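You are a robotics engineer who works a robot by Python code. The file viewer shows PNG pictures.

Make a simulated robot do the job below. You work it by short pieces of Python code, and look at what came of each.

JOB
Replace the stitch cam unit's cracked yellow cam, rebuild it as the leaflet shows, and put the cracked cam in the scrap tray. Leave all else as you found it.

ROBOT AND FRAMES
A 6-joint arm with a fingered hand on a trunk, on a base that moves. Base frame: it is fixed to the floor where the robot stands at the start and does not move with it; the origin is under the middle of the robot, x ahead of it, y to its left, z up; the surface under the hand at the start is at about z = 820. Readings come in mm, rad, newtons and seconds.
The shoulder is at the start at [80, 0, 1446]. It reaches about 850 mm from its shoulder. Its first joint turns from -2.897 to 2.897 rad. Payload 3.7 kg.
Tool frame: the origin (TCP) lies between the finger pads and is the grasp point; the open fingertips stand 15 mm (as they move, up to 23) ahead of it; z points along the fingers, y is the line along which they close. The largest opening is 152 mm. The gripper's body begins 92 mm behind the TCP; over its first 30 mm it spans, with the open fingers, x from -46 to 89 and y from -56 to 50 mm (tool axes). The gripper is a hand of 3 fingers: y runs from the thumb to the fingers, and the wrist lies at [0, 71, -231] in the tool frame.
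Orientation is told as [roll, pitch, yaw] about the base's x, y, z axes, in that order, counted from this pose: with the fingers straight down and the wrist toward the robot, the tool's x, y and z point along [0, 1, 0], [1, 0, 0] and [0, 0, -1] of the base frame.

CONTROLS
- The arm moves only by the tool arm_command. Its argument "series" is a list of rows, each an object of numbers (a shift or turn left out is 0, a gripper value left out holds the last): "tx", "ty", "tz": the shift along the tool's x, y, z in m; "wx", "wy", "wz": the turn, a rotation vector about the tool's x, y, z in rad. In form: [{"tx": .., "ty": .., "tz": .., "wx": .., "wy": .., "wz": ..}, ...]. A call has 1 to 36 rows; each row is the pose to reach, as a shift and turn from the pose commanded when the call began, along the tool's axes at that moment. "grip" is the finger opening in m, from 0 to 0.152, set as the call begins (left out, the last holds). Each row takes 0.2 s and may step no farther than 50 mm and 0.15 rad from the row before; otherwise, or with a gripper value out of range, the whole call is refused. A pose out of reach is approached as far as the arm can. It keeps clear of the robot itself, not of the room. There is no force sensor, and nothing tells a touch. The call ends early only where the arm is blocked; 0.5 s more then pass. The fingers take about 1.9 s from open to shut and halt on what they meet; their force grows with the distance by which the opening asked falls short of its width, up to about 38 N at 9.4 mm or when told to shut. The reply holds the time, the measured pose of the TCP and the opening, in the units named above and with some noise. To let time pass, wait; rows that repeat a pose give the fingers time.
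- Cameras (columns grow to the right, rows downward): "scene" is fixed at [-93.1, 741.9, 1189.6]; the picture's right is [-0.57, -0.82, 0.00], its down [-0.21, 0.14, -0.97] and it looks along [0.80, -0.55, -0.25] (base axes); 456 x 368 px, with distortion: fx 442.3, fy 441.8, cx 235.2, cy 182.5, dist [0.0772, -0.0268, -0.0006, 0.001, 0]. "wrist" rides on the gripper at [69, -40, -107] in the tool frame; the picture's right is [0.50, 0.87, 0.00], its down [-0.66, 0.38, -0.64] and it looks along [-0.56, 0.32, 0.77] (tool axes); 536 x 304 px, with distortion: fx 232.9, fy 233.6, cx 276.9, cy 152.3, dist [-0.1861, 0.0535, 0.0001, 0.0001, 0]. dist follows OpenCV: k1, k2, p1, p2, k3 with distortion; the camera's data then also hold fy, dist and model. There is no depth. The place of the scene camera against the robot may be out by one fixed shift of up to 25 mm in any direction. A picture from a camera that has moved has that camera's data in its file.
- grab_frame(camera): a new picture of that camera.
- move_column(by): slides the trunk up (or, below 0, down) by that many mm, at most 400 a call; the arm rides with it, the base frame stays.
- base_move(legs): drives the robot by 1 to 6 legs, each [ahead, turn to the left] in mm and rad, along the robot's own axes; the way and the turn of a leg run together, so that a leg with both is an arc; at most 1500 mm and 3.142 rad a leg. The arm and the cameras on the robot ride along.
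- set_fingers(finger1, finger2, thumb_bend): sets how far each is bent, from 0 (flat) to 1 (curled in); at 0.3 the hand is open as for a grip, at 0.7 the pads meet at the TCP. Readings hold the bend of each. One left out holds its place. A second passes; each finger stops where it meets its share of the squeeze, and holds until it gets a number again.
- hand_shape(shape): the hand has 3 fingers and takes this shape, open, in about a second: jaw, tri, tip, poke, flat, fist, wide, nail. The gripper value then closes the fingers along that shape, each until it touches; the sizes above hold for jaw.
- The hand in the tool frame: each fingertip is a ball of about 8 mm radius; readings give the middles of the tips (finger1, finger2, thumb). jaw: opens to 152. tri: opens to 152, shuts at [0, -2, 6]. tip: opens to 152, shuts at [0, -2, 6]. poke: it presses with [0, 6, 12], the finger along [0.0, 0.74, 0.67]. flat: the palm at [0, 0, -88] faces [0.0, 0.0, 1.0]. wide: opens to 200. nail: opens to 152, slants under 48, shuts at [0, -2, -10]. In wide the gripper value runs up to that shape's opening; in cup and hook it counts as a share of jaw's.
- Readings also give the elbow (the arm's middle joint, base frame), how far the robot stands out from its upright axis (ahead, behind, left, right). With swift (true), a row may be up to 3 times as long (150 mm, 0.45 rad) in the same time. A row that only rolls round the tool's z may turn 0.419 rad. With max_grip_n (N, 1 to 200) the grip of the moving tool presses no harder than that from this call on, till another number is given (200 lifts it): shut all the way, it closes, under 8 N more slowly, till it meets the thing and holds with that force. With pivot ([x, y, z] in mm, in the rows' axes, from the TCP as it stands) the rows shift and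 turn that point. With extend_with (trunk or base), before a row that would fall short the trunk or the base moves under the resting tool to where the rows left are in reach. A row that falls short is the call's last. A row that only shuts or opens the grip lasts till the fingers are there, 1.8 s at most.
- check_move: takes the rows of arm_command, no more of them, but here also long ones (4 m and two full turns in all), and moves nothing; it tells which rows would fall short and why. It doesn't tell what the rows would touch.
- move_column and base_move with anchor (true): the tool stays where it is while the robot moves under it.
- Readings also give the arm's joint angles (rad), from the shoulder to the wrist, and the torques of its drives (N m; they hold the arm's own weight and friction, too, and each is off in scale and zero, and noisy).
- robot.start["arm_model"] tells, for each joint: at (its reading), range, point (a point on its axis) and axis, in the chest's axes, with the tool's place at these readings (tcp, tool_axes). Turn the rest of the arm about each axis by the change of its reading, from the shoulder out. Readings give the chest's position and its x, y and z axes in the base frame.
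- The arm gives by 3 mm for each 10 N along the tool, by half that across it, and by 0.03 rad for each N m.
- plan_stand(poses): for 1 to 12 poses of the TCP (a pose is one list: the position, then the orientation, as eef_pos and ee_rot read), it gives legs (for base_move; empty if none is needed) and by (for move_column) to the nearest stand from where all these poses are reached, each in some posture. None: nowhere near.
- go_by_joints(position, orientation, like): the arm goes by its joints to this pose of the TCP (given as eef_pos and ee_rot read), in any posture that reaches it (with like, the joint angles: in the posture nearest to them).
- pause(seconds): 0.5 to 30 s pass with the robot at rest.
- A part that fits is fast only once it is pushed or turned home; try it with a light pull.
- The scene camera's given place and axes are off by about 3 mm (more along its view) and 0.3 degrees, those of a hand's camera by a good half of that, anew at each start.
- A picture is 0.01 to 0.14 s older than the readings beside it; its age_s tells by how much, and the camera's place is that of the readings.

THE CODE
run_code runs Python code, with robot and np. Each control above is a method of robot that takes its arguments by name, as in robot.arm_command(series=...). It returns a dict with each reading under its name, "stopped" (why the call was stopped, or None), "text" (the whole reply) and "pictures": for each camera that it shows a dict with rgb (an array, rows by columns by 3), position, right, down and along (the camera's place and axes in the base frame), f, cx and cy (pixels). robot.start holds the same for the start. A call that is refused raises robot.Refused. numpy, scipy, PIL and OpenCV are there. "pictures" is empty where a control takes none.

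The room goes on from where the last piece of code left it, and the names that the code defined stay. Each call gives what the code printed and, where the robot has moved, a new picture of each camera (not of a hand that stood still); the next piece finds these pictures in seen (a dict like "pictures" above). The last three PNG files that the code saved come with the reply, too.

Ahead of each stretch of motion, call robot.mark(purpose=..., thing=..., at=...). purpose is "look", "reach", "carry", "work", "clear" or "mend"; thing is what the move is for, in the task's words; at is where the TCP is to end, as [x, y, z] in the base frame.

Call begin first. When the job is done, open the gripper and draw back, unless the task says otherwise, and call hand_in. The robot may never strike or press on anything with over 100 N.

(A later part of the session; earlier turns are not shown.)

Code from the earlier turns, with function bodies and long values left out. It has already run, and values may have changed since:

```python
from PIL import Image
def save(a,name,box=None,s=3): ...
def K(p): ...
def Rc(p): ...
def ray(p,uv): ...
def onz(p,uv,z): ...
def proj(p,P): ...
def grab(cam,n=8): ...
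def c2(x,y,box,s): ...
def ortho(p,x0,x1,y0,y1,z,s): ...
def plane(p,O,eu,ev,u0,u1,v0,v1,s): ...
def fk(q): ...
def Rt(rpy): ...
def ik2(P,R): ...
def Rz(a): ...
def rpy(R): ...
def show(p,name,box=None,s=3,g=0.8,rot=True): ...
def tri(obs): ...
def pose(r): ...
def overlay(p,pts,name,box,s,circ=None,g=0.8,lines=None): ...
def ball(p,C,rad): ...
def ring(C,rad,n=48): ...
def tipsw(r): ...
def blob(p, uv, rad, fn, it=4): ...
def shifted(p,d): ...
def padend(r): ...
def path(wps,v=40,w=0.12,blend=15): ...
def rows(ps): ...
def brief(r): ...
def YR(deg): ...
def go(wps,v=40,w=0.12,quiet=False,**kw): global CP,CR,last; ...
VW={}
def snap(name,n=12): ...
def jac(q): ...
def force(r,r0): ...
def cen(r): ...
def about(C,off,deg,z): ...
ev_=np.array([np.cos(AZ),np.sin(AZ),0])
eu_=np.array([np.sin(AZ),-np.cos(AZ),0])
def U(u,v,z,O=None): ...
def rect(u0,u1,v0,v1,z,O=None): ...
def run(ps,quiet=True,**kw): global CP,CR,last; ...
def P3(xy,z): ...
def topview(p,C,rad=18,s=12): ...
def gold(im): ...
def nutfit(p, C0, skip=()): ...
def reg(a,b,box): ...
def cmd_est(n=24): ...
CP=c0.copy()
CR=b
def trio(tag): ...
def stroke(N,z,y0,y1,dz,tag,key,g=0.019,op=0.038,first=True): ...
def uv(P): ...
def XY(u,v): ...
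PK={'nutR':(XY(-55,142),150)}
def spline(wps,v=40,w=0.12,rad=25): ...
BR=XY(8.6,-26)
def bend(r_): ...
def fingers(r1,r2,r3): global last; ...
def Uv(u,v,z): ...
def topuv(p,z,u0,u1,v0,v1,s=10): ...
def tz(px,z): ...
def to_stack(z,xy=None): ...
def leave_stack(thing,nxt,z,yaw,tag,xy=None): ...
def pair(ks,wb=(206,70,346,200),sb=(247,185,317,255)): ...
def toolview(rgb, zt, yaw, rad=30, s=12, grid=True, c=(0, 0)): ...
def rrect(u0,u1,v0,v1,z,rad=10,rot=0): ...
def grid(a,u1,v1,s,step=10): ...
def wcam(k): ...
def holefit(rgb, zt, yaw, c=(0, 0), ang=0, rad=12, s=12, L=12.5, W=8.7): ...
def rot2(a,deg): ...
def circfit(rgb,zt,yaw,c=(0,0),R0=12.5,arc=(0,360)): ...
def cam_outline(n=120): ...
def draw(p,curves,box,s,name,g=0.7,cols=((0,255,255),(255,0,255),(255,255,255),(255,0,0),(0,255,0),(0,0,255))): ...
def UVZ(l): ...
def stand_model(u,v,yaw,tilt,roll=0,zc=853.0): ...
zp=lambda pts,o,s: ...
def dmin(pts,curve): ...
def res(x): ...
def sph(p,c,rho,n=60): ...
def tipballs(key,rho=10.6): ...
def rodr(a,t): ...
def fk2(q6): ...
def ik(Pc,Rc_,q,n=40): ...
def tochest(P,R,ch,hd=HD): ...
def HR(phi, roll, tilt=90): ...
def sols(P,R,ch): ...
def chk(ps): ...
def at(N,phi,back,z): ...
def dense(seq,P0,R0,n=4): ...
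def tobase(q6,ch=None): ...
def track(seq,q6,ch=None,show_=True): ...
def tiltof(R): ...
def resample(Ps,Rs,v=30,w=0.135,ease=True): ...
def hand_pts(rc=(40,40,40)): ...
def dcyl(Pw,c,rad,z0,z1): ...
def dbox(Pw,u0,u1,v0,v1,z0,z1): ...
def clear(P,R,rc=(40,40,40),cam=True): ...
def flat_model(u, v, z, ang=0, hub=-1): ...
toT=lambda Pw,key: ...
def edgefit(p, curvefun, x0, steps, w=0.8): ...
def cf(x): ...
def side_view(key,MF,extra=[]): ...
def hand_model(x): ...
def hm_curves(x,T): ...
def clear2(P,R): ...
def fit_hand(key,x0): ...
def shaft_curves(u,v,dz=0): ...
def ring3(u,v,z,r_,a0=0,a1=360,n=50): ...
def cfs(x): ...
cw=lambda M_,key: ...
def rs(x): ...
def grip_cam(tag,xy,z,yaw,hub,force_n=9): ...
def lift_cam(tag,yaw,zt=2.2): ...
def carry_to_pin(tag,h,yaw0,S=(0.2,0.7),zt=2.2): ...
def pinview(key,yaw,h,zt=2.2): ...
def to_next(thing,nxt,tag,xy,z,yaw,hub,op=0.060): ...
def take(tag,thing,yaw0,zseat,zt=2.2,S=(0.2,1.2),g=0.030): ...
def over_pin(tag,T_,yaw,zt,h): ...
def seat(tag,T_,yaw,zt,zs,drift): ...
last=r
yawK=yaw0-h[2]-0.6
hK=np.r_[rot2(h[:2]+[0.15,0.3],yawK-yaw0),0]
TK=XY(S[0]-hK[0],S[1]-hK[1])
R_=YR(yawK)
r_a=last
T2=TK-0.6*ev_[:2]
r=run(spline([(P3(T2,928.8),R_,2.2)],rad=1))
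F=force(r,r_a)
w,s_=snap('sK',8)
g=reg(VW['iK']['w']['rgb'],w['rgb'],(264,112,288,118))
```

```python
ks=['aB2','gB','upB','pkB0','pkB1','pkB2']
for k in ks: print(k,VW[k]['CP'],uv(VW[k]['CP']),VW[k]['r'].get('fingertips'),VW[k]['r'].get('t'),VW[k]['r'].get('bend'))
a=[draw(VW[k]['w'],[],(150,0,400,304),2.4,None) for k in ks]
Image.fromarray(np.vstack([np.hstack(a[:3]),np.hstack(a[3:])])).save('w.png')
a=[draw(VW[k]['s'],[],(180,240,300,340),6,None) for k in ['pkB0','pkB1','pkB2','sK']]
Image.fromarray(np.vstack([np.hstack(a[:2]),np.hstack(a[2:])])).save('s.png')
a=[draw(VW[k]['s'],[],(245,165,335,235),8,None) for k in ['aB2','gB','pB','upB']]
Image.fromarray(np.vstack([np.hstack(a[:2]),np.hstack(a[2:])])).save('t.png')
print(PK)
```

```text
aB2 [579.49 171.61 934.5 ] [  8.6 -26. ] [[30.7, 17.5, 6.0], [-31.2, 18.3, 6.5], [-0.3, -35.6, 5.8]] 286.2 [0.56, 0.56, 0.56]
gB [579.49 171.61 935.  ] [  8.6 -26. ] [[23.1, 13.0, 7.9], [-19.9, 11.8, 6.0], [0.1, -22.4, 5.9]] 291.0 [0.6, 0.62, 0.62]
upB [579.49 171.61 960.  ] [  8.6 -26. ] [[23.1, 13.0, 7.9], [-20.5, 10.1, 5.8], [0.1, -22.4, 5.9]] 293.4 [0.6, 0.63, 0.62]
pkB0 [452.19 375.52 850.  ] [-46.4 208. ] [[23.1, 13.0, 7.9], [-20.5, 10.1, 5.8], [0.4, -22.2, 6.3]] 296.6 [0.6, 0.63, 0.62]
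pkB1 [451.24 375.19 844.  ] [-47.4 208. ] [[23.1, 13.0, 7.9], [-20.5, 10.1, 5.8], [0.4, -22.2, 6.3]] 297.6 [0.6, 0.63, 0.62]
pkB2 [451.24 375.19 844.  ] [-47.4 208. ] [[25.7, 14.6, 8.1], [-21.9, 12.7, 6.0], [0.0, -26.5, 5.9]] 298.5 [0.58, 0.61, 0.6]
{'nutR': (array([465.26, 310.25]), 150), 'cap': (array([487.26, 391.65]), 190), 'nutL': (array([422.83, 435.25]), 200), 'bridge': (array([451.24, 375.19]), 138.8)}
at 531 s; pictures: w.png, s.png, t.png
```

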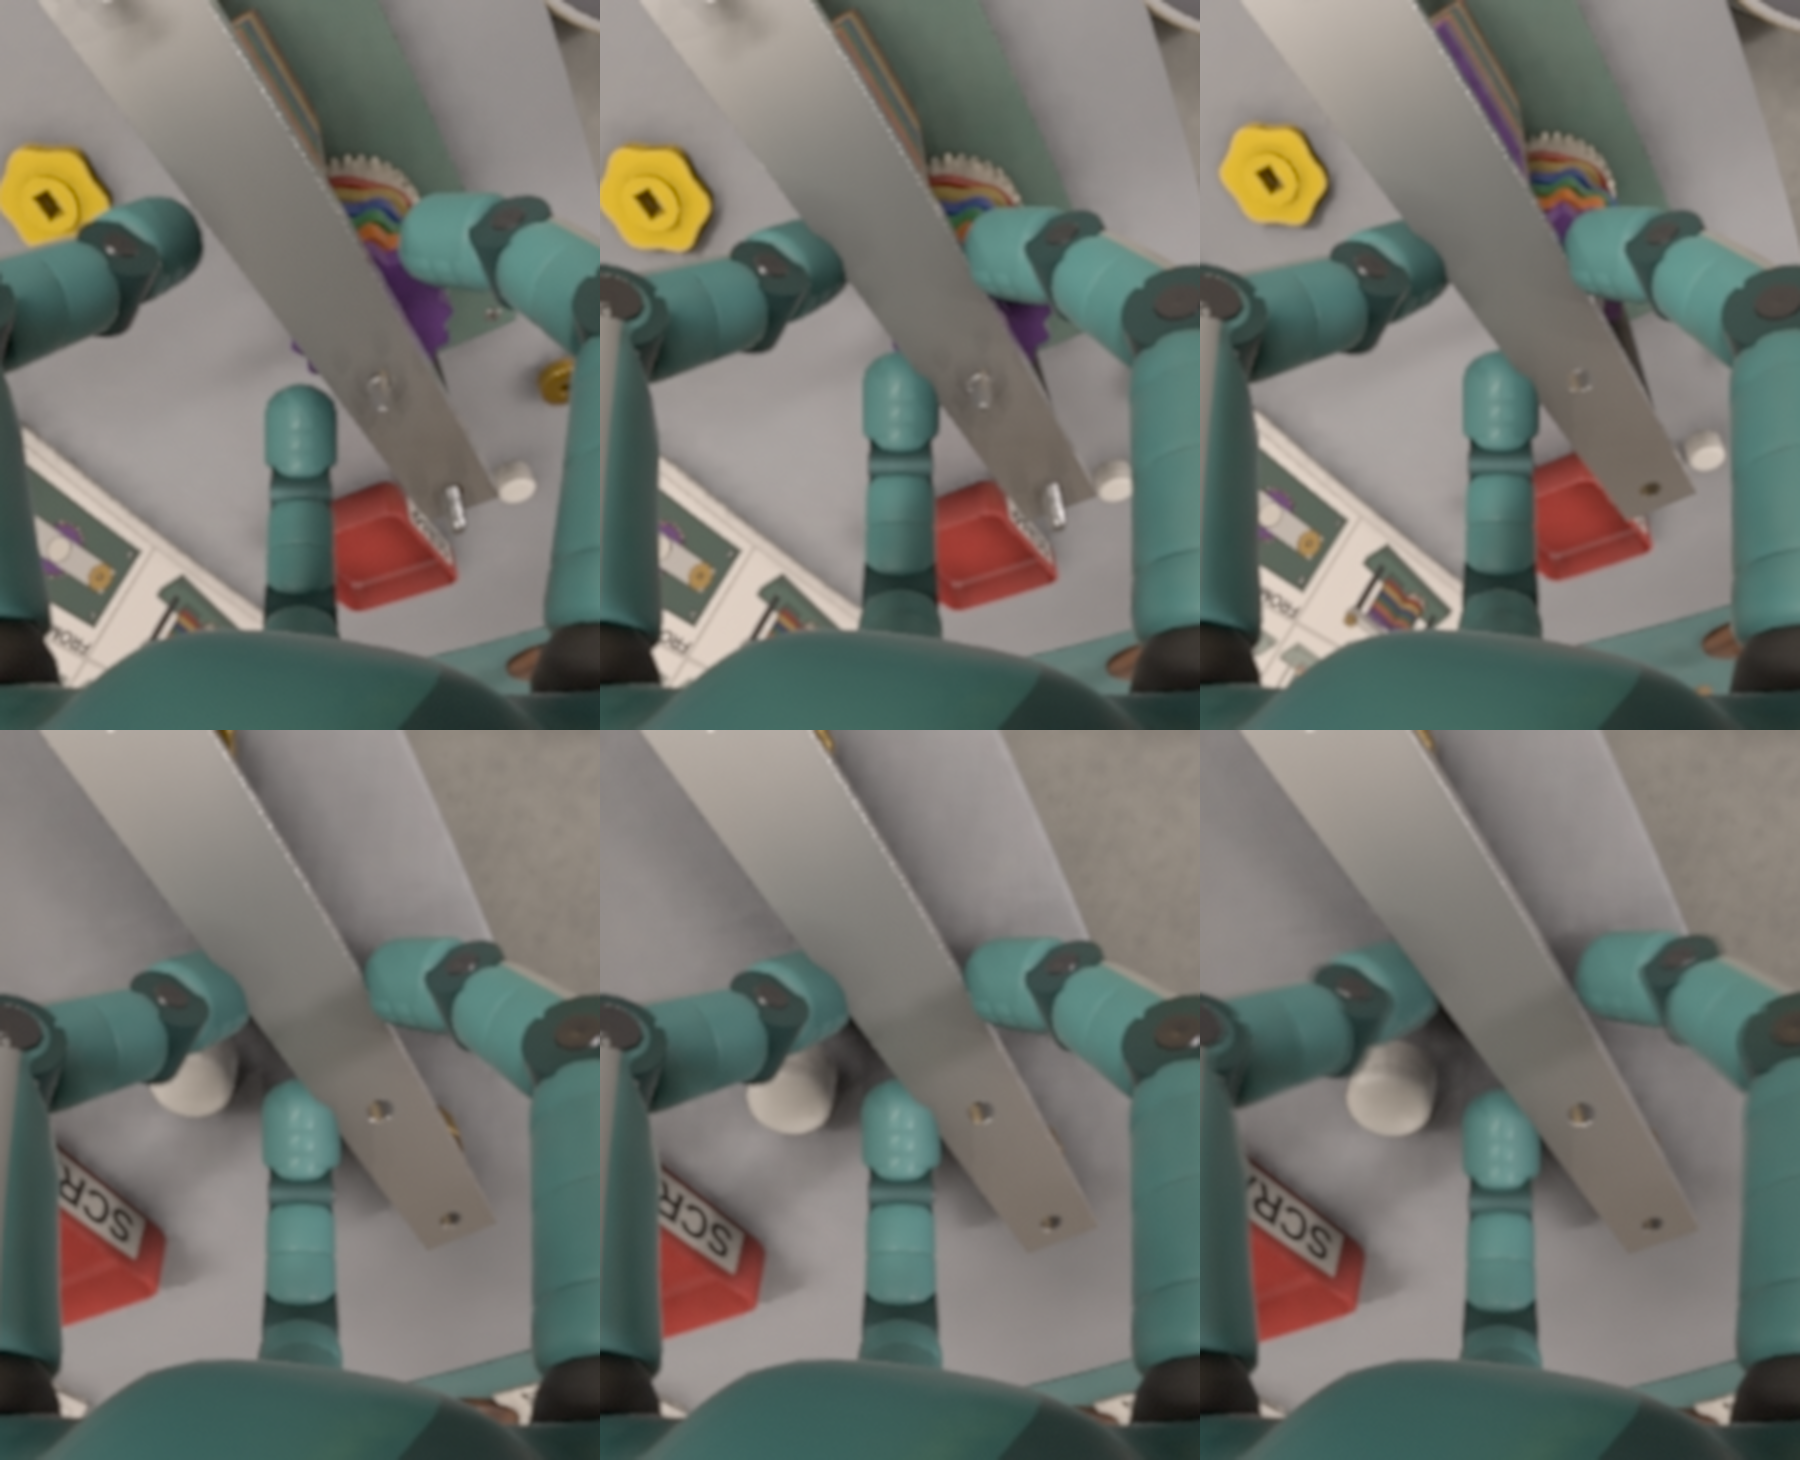

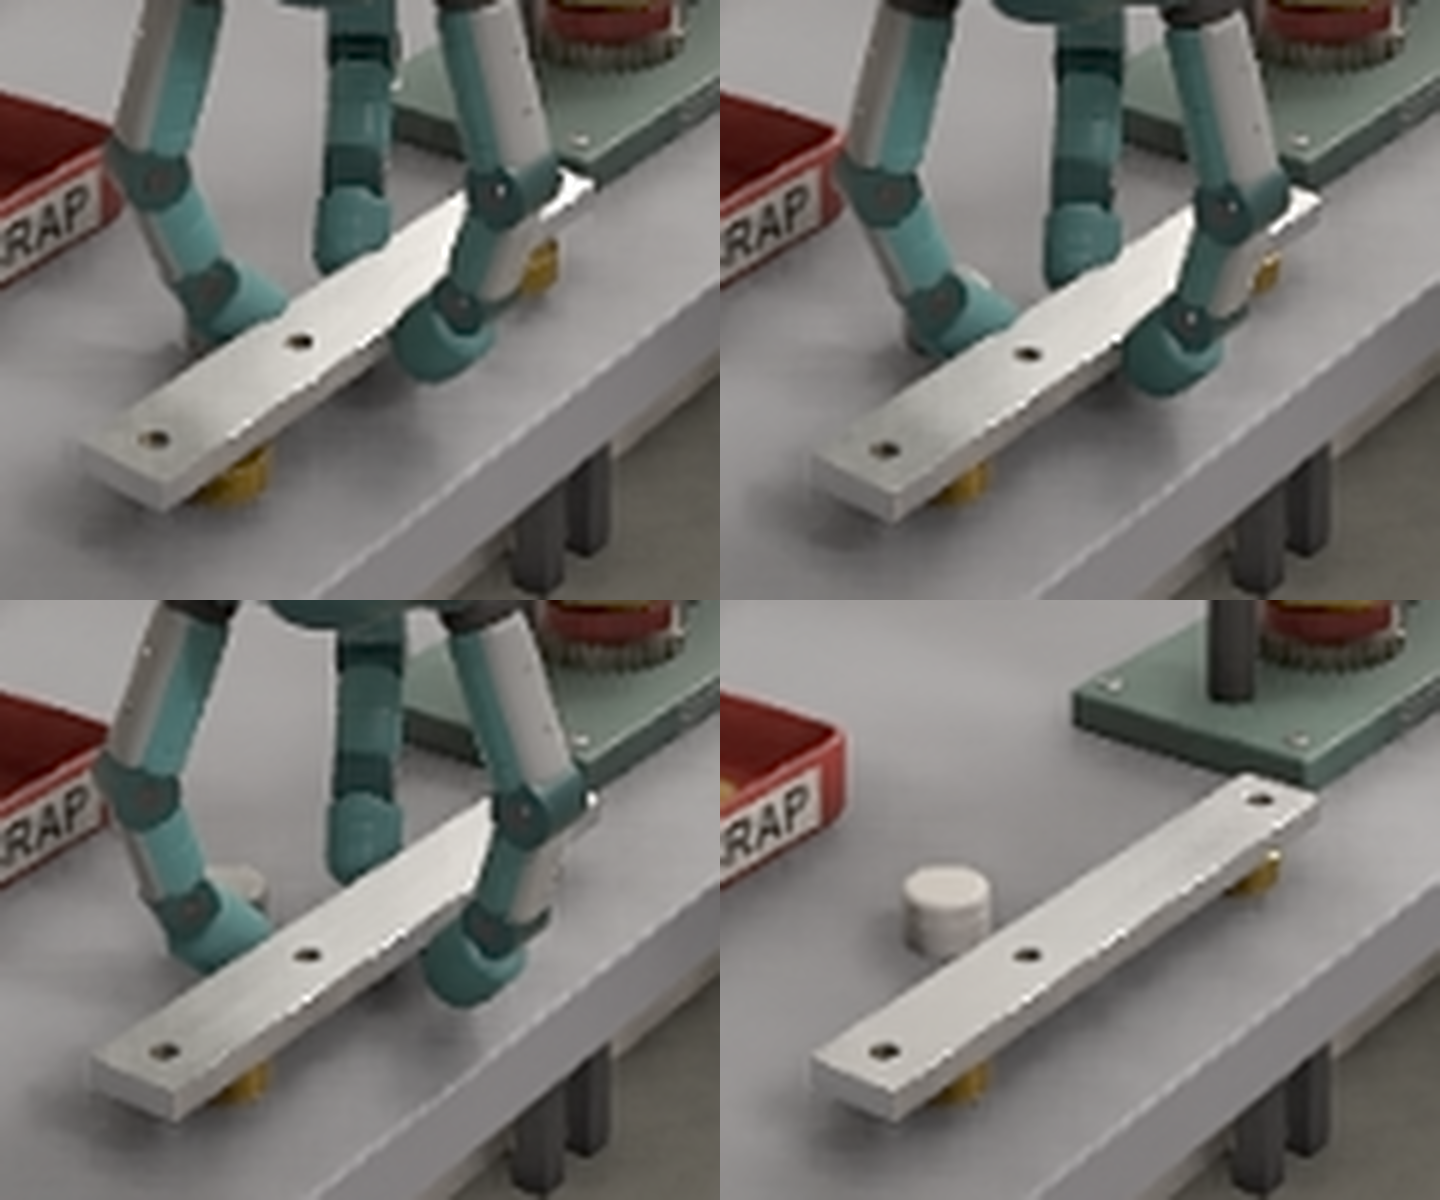

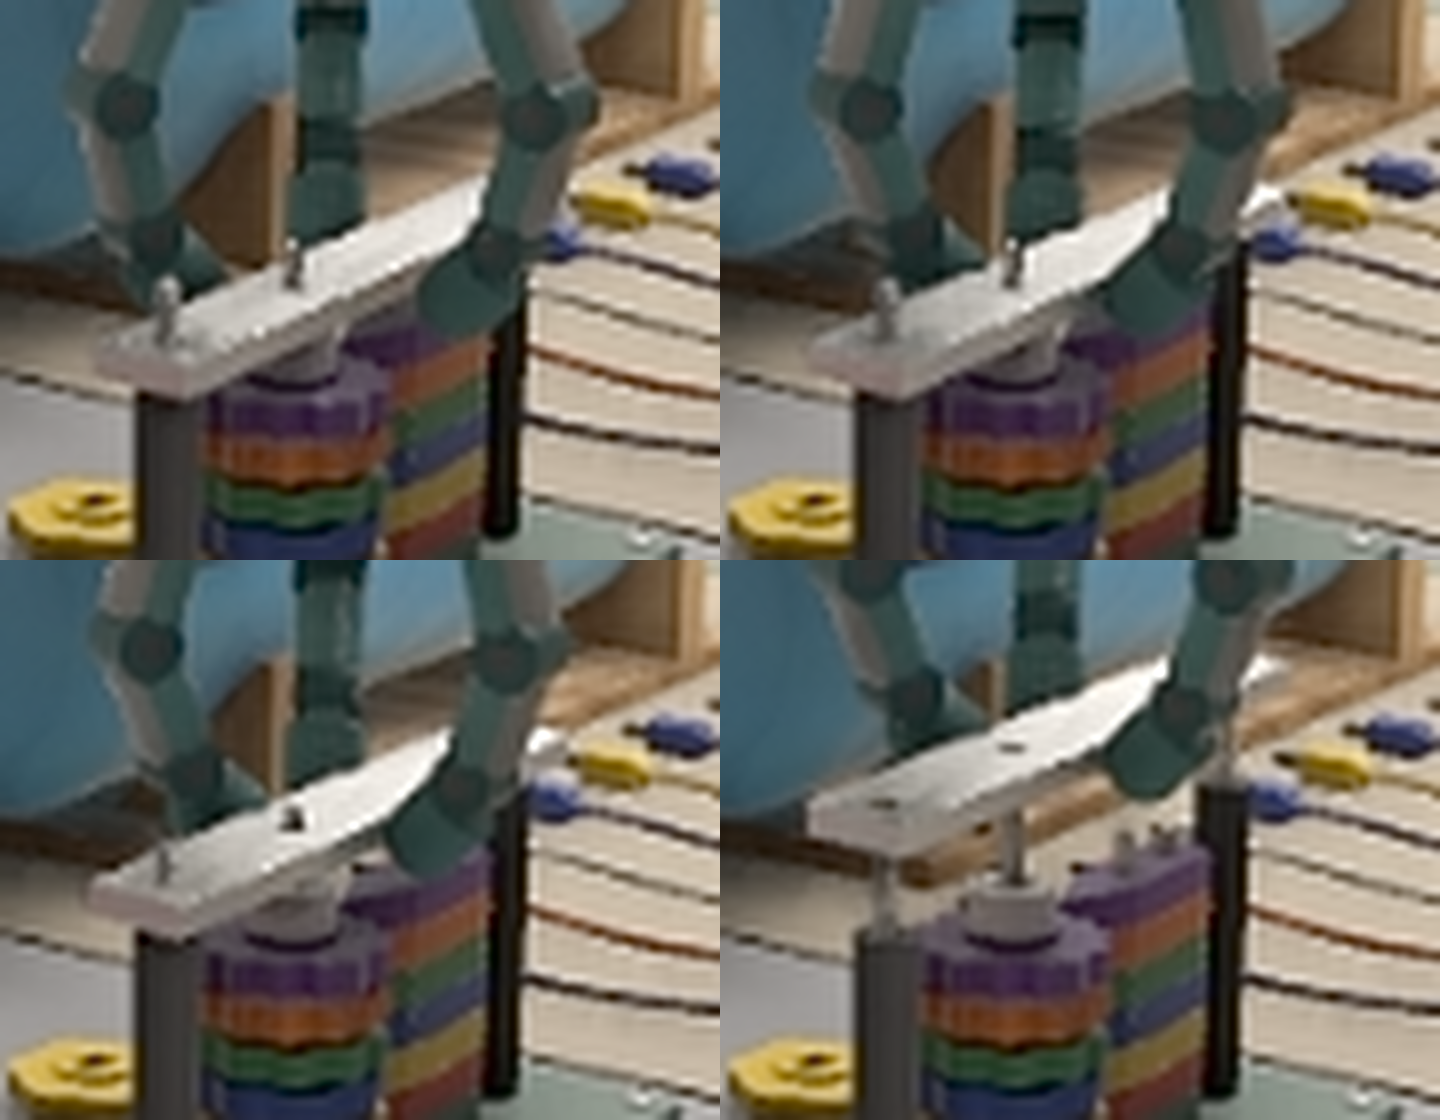

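```python
PB=PK['bridge'][0];RW=YR(138.8);s=CP[:2].copy()
for ym in (138.8,143,148):
    ps=spline([(P3(s,940),CR,8),(P3(s,972),CR,24),(P3(XY(-25,125),972),YR(ym),36),(P3(PB,915),RW,36),(P3(PB,868),RW,24),(P3(PB,856),RW,8)])
    print(ym,len(ps),chk(ps))
print(last['chest position'] if 'chest position' in last else [k for k in last])
for k in ('upB','pkB0','hK'): print(VW[k]['r']['joint angles'],[ (a,b) for a,b in VW[k]['r'].items() if 'chest' in a][:1])
print(last['joint angles'],[j['range'] for j in robot.start['arm_model']['joints']] if 'joints' in robot.start['arm_model'] else robot.start['arm_model'])
```

```text
138.8 12 row 6, 7, 8 (row 6: joint 5 at its end (1 is at the shoulder); short by 36.0 mm and 0.017 rad; another posture of the arm reaches the last pose; with extend_with the robot looks for a place from which the rows are in reach)
143 12 row 7 (row 7: joint 5 at its end (1 is at the shoulder); short by 24.0 mm and 0.017 rad; another posture of the arm reaches the last pose; with extend_with the robot looks for a place from which the rows are in reach)
148 12 None
[91.9, 13.7, 1354.2]
[-0.168, 0.419, 0.0, 1.813, -0.67, -1.855, -2.271] [('chest position', [93.2, 14.6, 1354.0])]
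[-0.737, 0.473, 0.0, 1.281, -0.714, -1.833, -1.55] [('chest position', [93.1, 14.7, 1354.0])]
[-0.236, 0.41, 0.0, 1.841, -0.702, -1.899, -2.244] [('chest position', [92.8, 14.8, 1354.0])]
[-0.237, 0.354, 0.0, 1.787, -0.654, -1.784, -2.218] {'at': [0.18413, 0.86394, 0.0, 0.45972, -0.13055, -2.0101, -0.19757], 'range': [[-2.86234, 2.86234], [-1.15192, 2.16421], [0.0, 0.0], [0.03491, 2.56563], [-2.86234, 2.86234], [-2.00713, 0.95993], [-3.00197, 3.00197]], 'point': [[79.9, 0.1, 98.3], [79.9, 0.0, 0.1], [156.5, -14.2, -66.4], [357.5, -51.7, -194.9], [428.9, -65.0, -249.4], [598.5, -96.6, -292.9], [553.5, -96.6, -346.6]], 'axis': [[0.0, 0.0, -1.0], [-0.1831, -0.9831, 0.0], [0.0, 0.0, 0.0], [-0.1831, -0.9831, 0.0], [0.9532, -0.1776, -0.2446], [-0.1503, -0.9806, 0.1262], [-0.6427, -0.0001, -0.7661]], 'slides': [False, False, False, False, False, False, False], 'tcp': [527.8, -96.6, -523.5], 'tool_axes': [[-0.0001, 1.0, 0.0], [1.0, 0.0001, 0.0001], [0.0001, 0.0, -1.0]]}
at 531 s; pictures: scene, wrist
```

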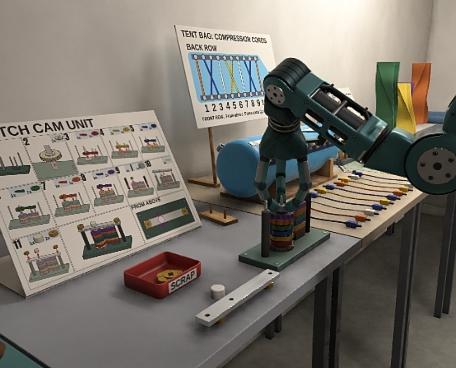

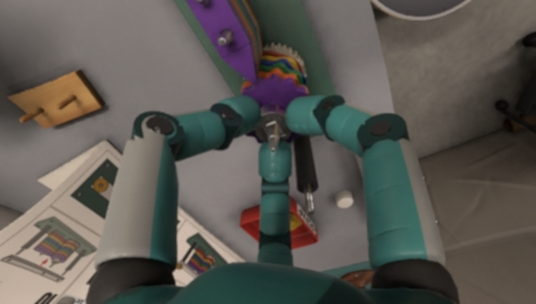

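```python
robot.mark(purpose='clear',thing='grey collar',at=P3(s,960).tolist())
run([(CP,CR),(CP,CR)],grip=0.050)
run(spline([(P3(s,938),CR,8),(P3(s,956),CR,20)]));snap('lvK3',6)
robot.mark(purpose='reach',thing='bridge',at=P3(PB,844).tolist())
r=run(spline([(P3(s,974),CR,20),(P3(XY(-25,125),972),YR(148),36),(P3(PB,915),RW,36),(P3(PB,872),RW,24),(P3(PB,862),RW,8)]));brief(r)
w,s_=snap('hB2',8)
Image.fromarray(np.hstack([draw(VW[k]['s'],[],(255,180,315,235),12,None) for k in('hK','lvK3')])).save('t.png')
Image.fromarray(toolview(w['rgb'],861-838,138.8,rad=100,s=5)).save('w.png');draw(s_,[],(180,240,300,340),8,'s.png')
```

```text
t 536.6 stop None eef [451.3, 377.0, 860.6] err [ 0.06  1.81 -1.4 ] rot [0.005, 0.002, 2.425] w 50.7 
  tips [[28.9, 17.1, 5.5], [-28.6, 16.7, 6.5], [-0.2, -32.7, 5.6]] 
  tq [-1.18, 16.24, 0.39, 5.6, -0.34, -0.08, -0.12] q [-0.737, 0.469, 0.0, 1.333, -0.724, -1.868, -1.587]
at 537 s; pictures: scene, wrist, t.png, w.png, s.png
```

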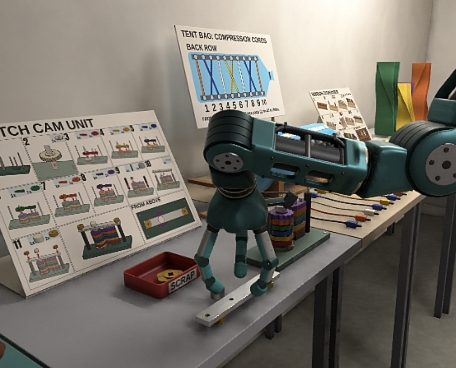

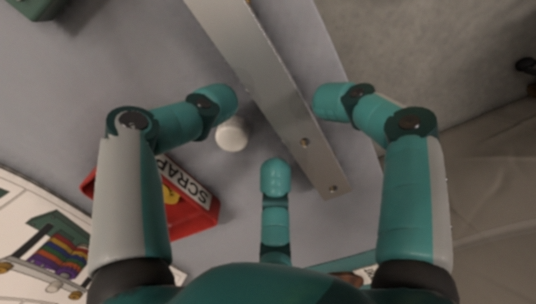

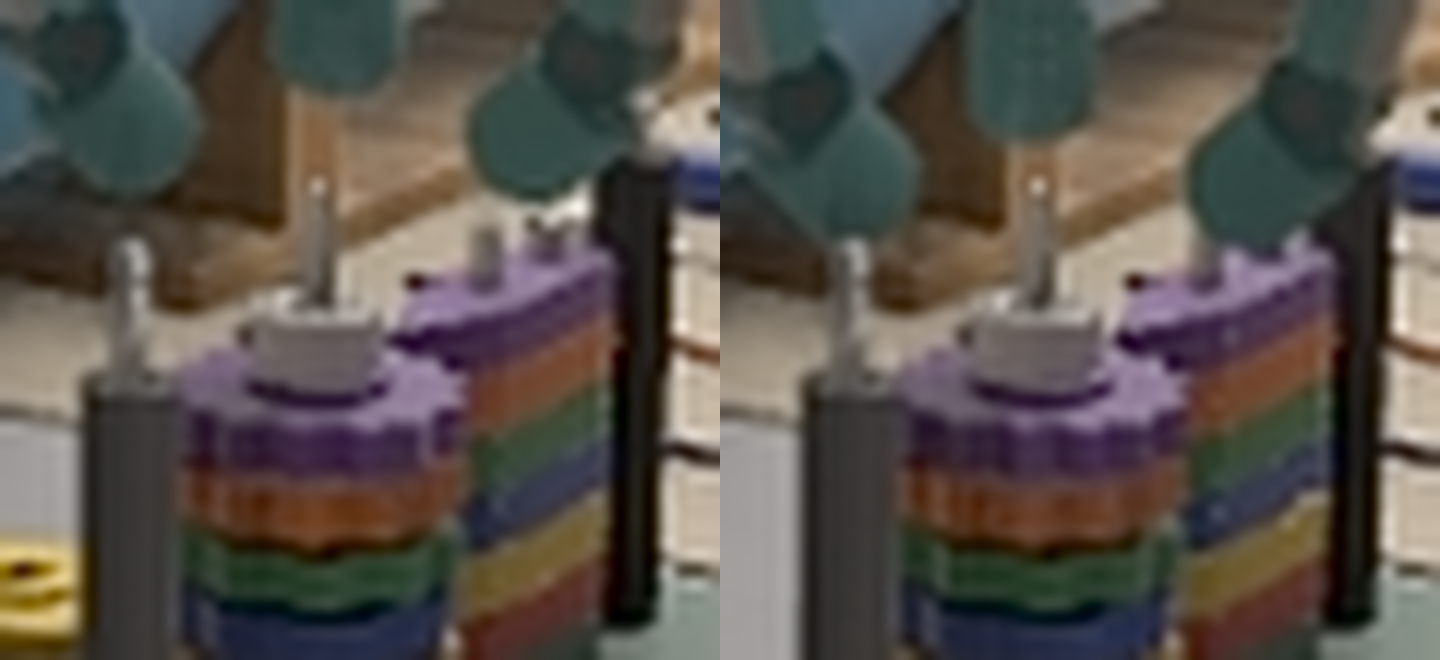

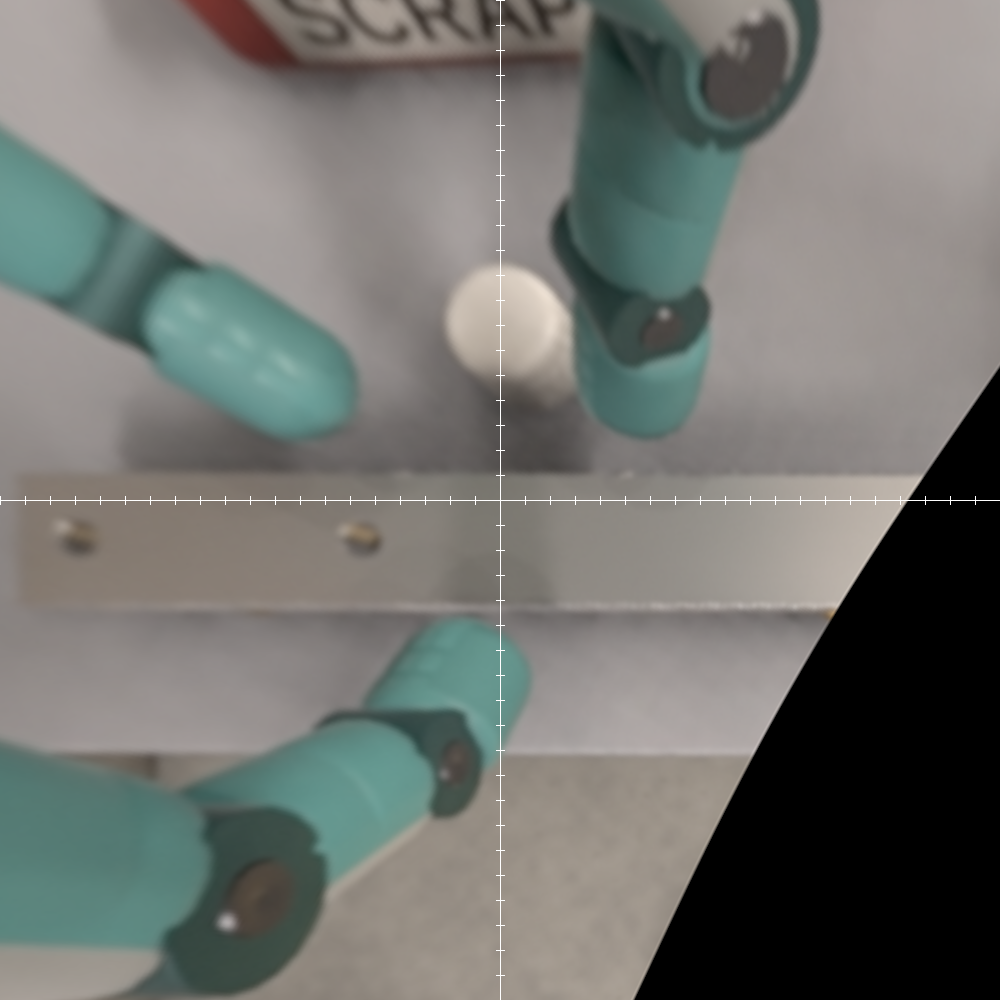

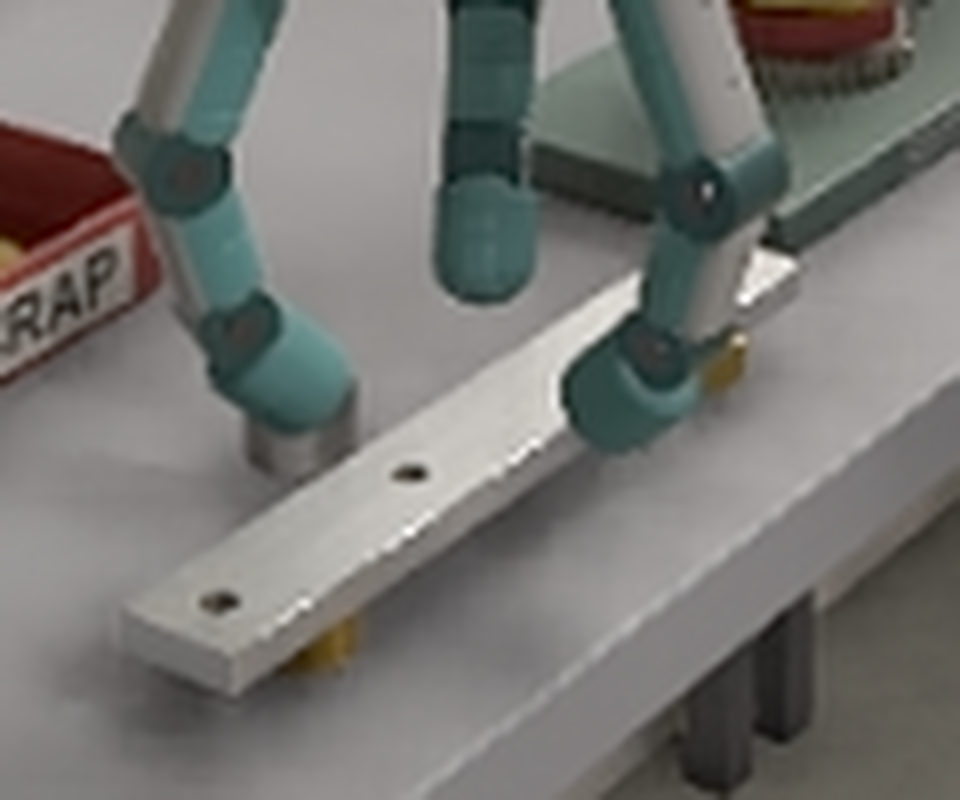

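```python
PB2=PB+0.4*eu_[:2]+0.3*ev_[:2]
r=run(spline([(P3(PB2,852),RW,7),(P3(PB2,844.5),RW,4)],rad=2));brief(r)
w,s_=snap('aB3',10)
def bview(k,zt=5.5,yaw=138.8,s=7):
    a=toolview(VW[k]['w']['rgb'],zt,yaw,rad=100,s=s);return a[85*s:130*s]
Image.fromarray(np.vstack([bview(k) for k in('aB2','aB3','gB','upB')])).save('w.png')
```

```text
t 537.9 stop None eef [451.8, 377.0, 843.5] err [ 0.28  1.39 -1.  ] rot [0.003, 0.002, 2.425] w 50.7 
  tips [[28.9, 17.1, 5.5], [-28.6, 16.7, 6.5], [-0.2, -32.7, 5.6]] 
  tq [-0.15, 17.6, 0.64, 5.0, -0.3, -0.01, -0.13] q [-0.733, 0.466, 0.0, 1.269, -0.71, -1.815, -1.545]
at 538 s; pictures: scene, wrist, w.png
```

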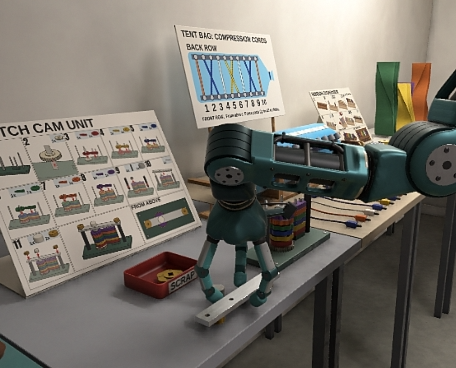

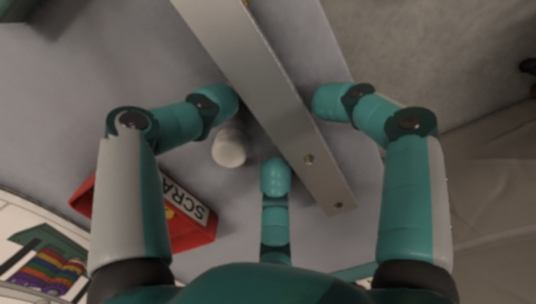

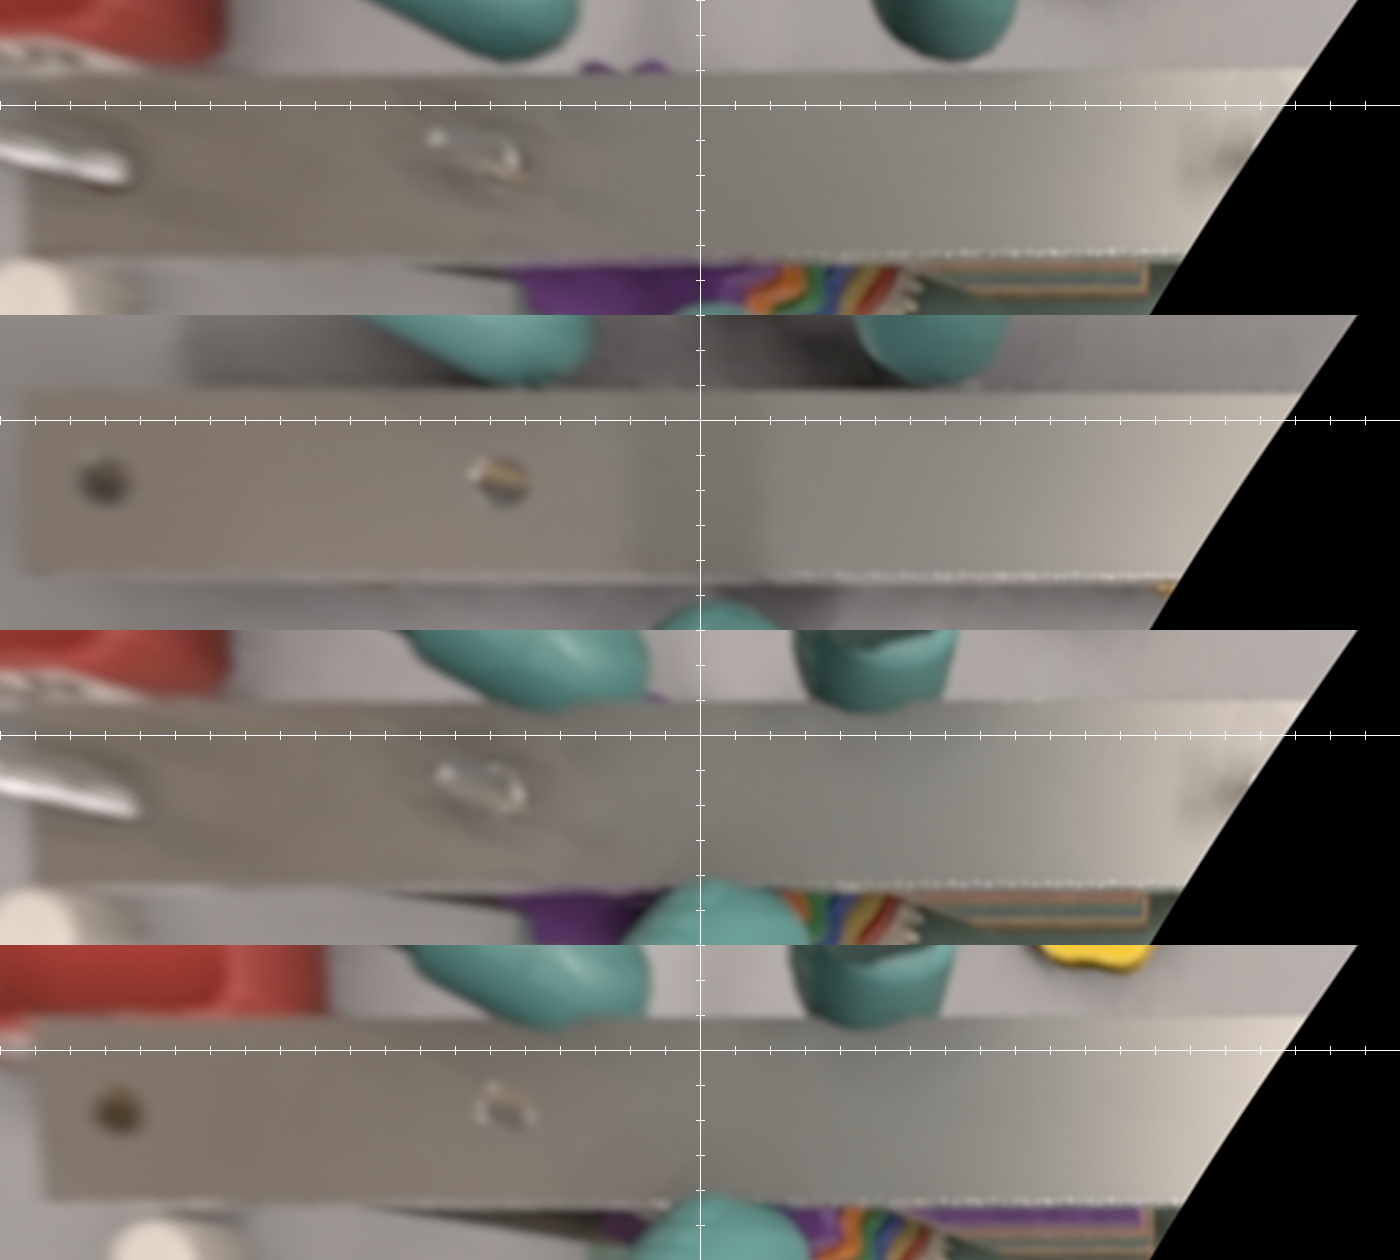

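```python
r_a=last
r=run([(CP,CR)],grip=0.026,max_grip_n=12);brief(r);print(force(r,r_a),r['bend'])
w,s_=snap('gB3',10)
Image.fromarray(np.vstack([bview(k) for k in('aB3','gB3','upB')])).save('w.png');draw(s_,[],(180,240,300,340),8,'s.png')
```

```text
t 539.0 stop None eef [451.9, 376.9, 843.3] err [ 0.38  1.29 -1.2 ] rot [0.003, 0.002, 2.425] w 37.2 
  tips [[23.2, 14.3, 5.7], [-17.5, 9.8, 2.9], [0.0, -22.1, 4.0]] 
  tq [-0.95, 17.32, 0.38, 5.81, -0.4, -0.11, -0.12] q [-0.733, 0.466, 0.0, 1.269, -0.712, -1.815, -1.543]
[-0.4  -0.06  1.35] [0.6, 0.65, 0.61]
at 539 s; pictures: scene, wrist, w.png, s.png
```

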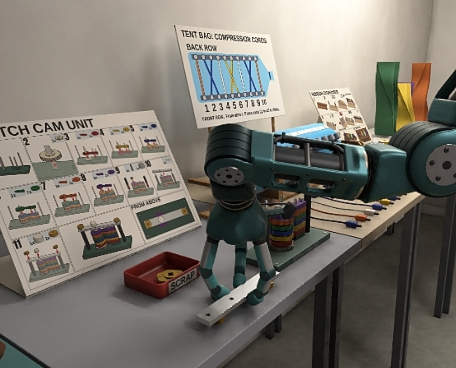

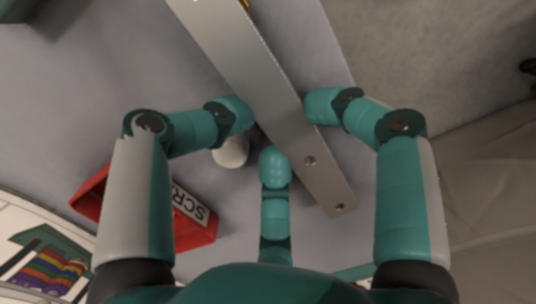

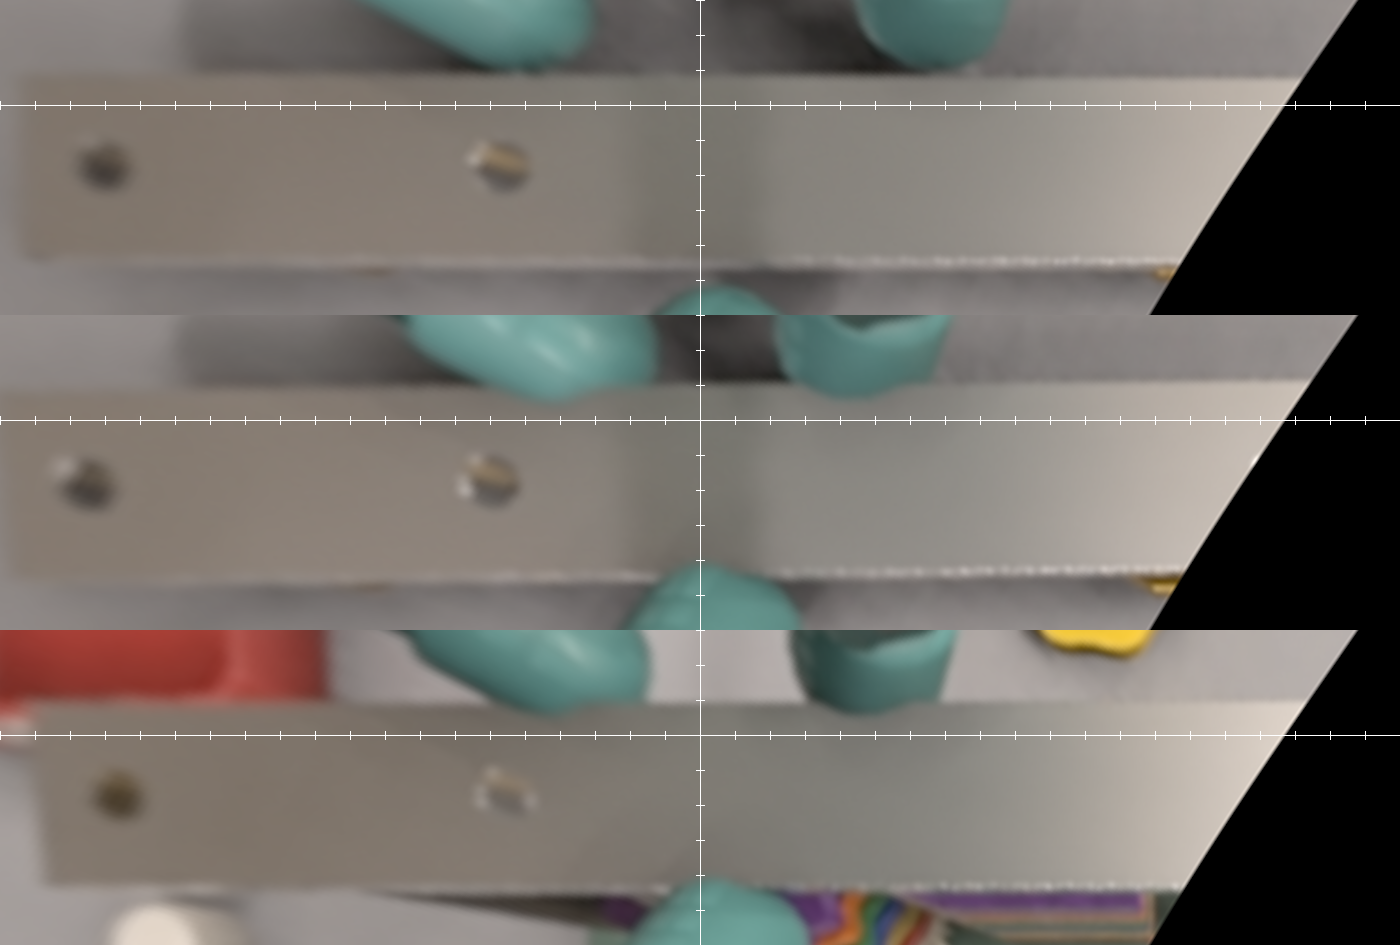

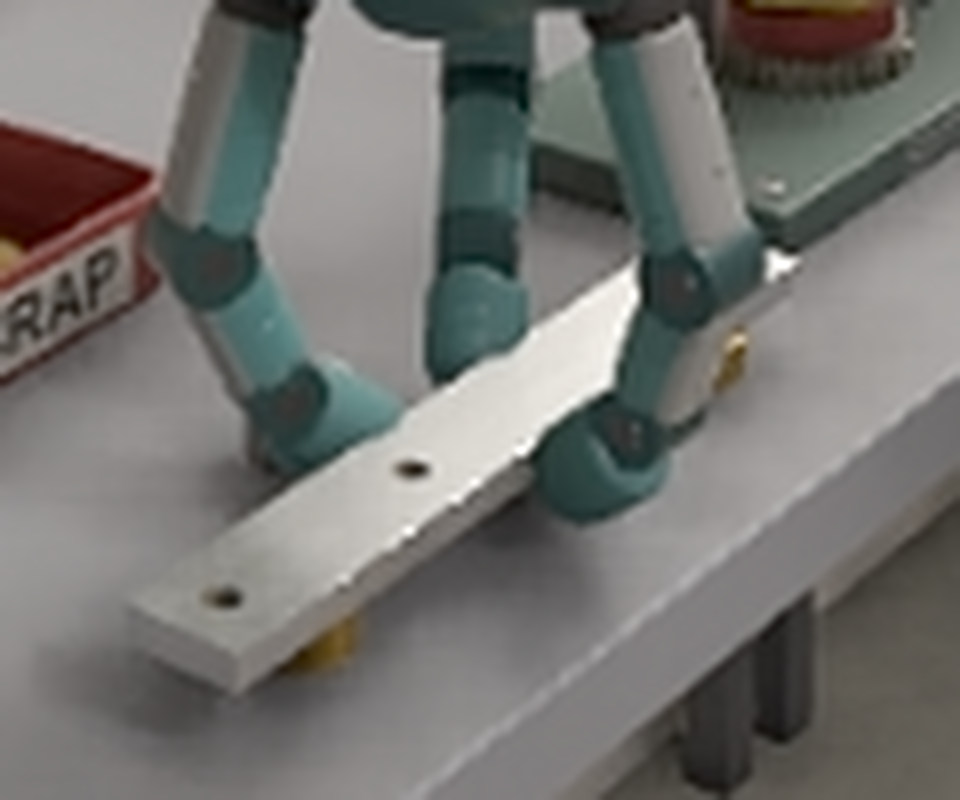

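```python
robot.mark(purpose='carry',thing='bridge',at=P3(BR,935).tolist())
xy=CP[:2].copy()
r=run(spline([(P3(xy,849),RW,3),(P3(xy,860),RW,6)],rad=2));brief(r);print(force(r,r_a))
w,s_=snap('pB3',10)
Image.fromarray(np.vstack([bview(k) for k in('gB3','pB3','upB')])).save('w.png');draw(s_,[],(180,240,300,340),8,'s.png')
```

```text
t 540.2 stop None eef [451.1, 374.7, 859.8] err [-0.42 -0.91 -0.2 ] rot [0.003, 0.002, 2.425] w 35.8 
  tips [[23.2, 14.3, 5.7], [-17.9, 10.2, 2.8], [-0.4, -20.0, 2.8]] 
  tq [-0.08, 17.92, 0.43, 5.62, -0.38, -0.08, -0.13] q [-0.733, 0.466, 0.0, 1.332, -0.723, -1.862, -1.585]
[-0.16 -0.13  1.54]
at 540 s; pictures: scene, wrist, w.png, s.png
```

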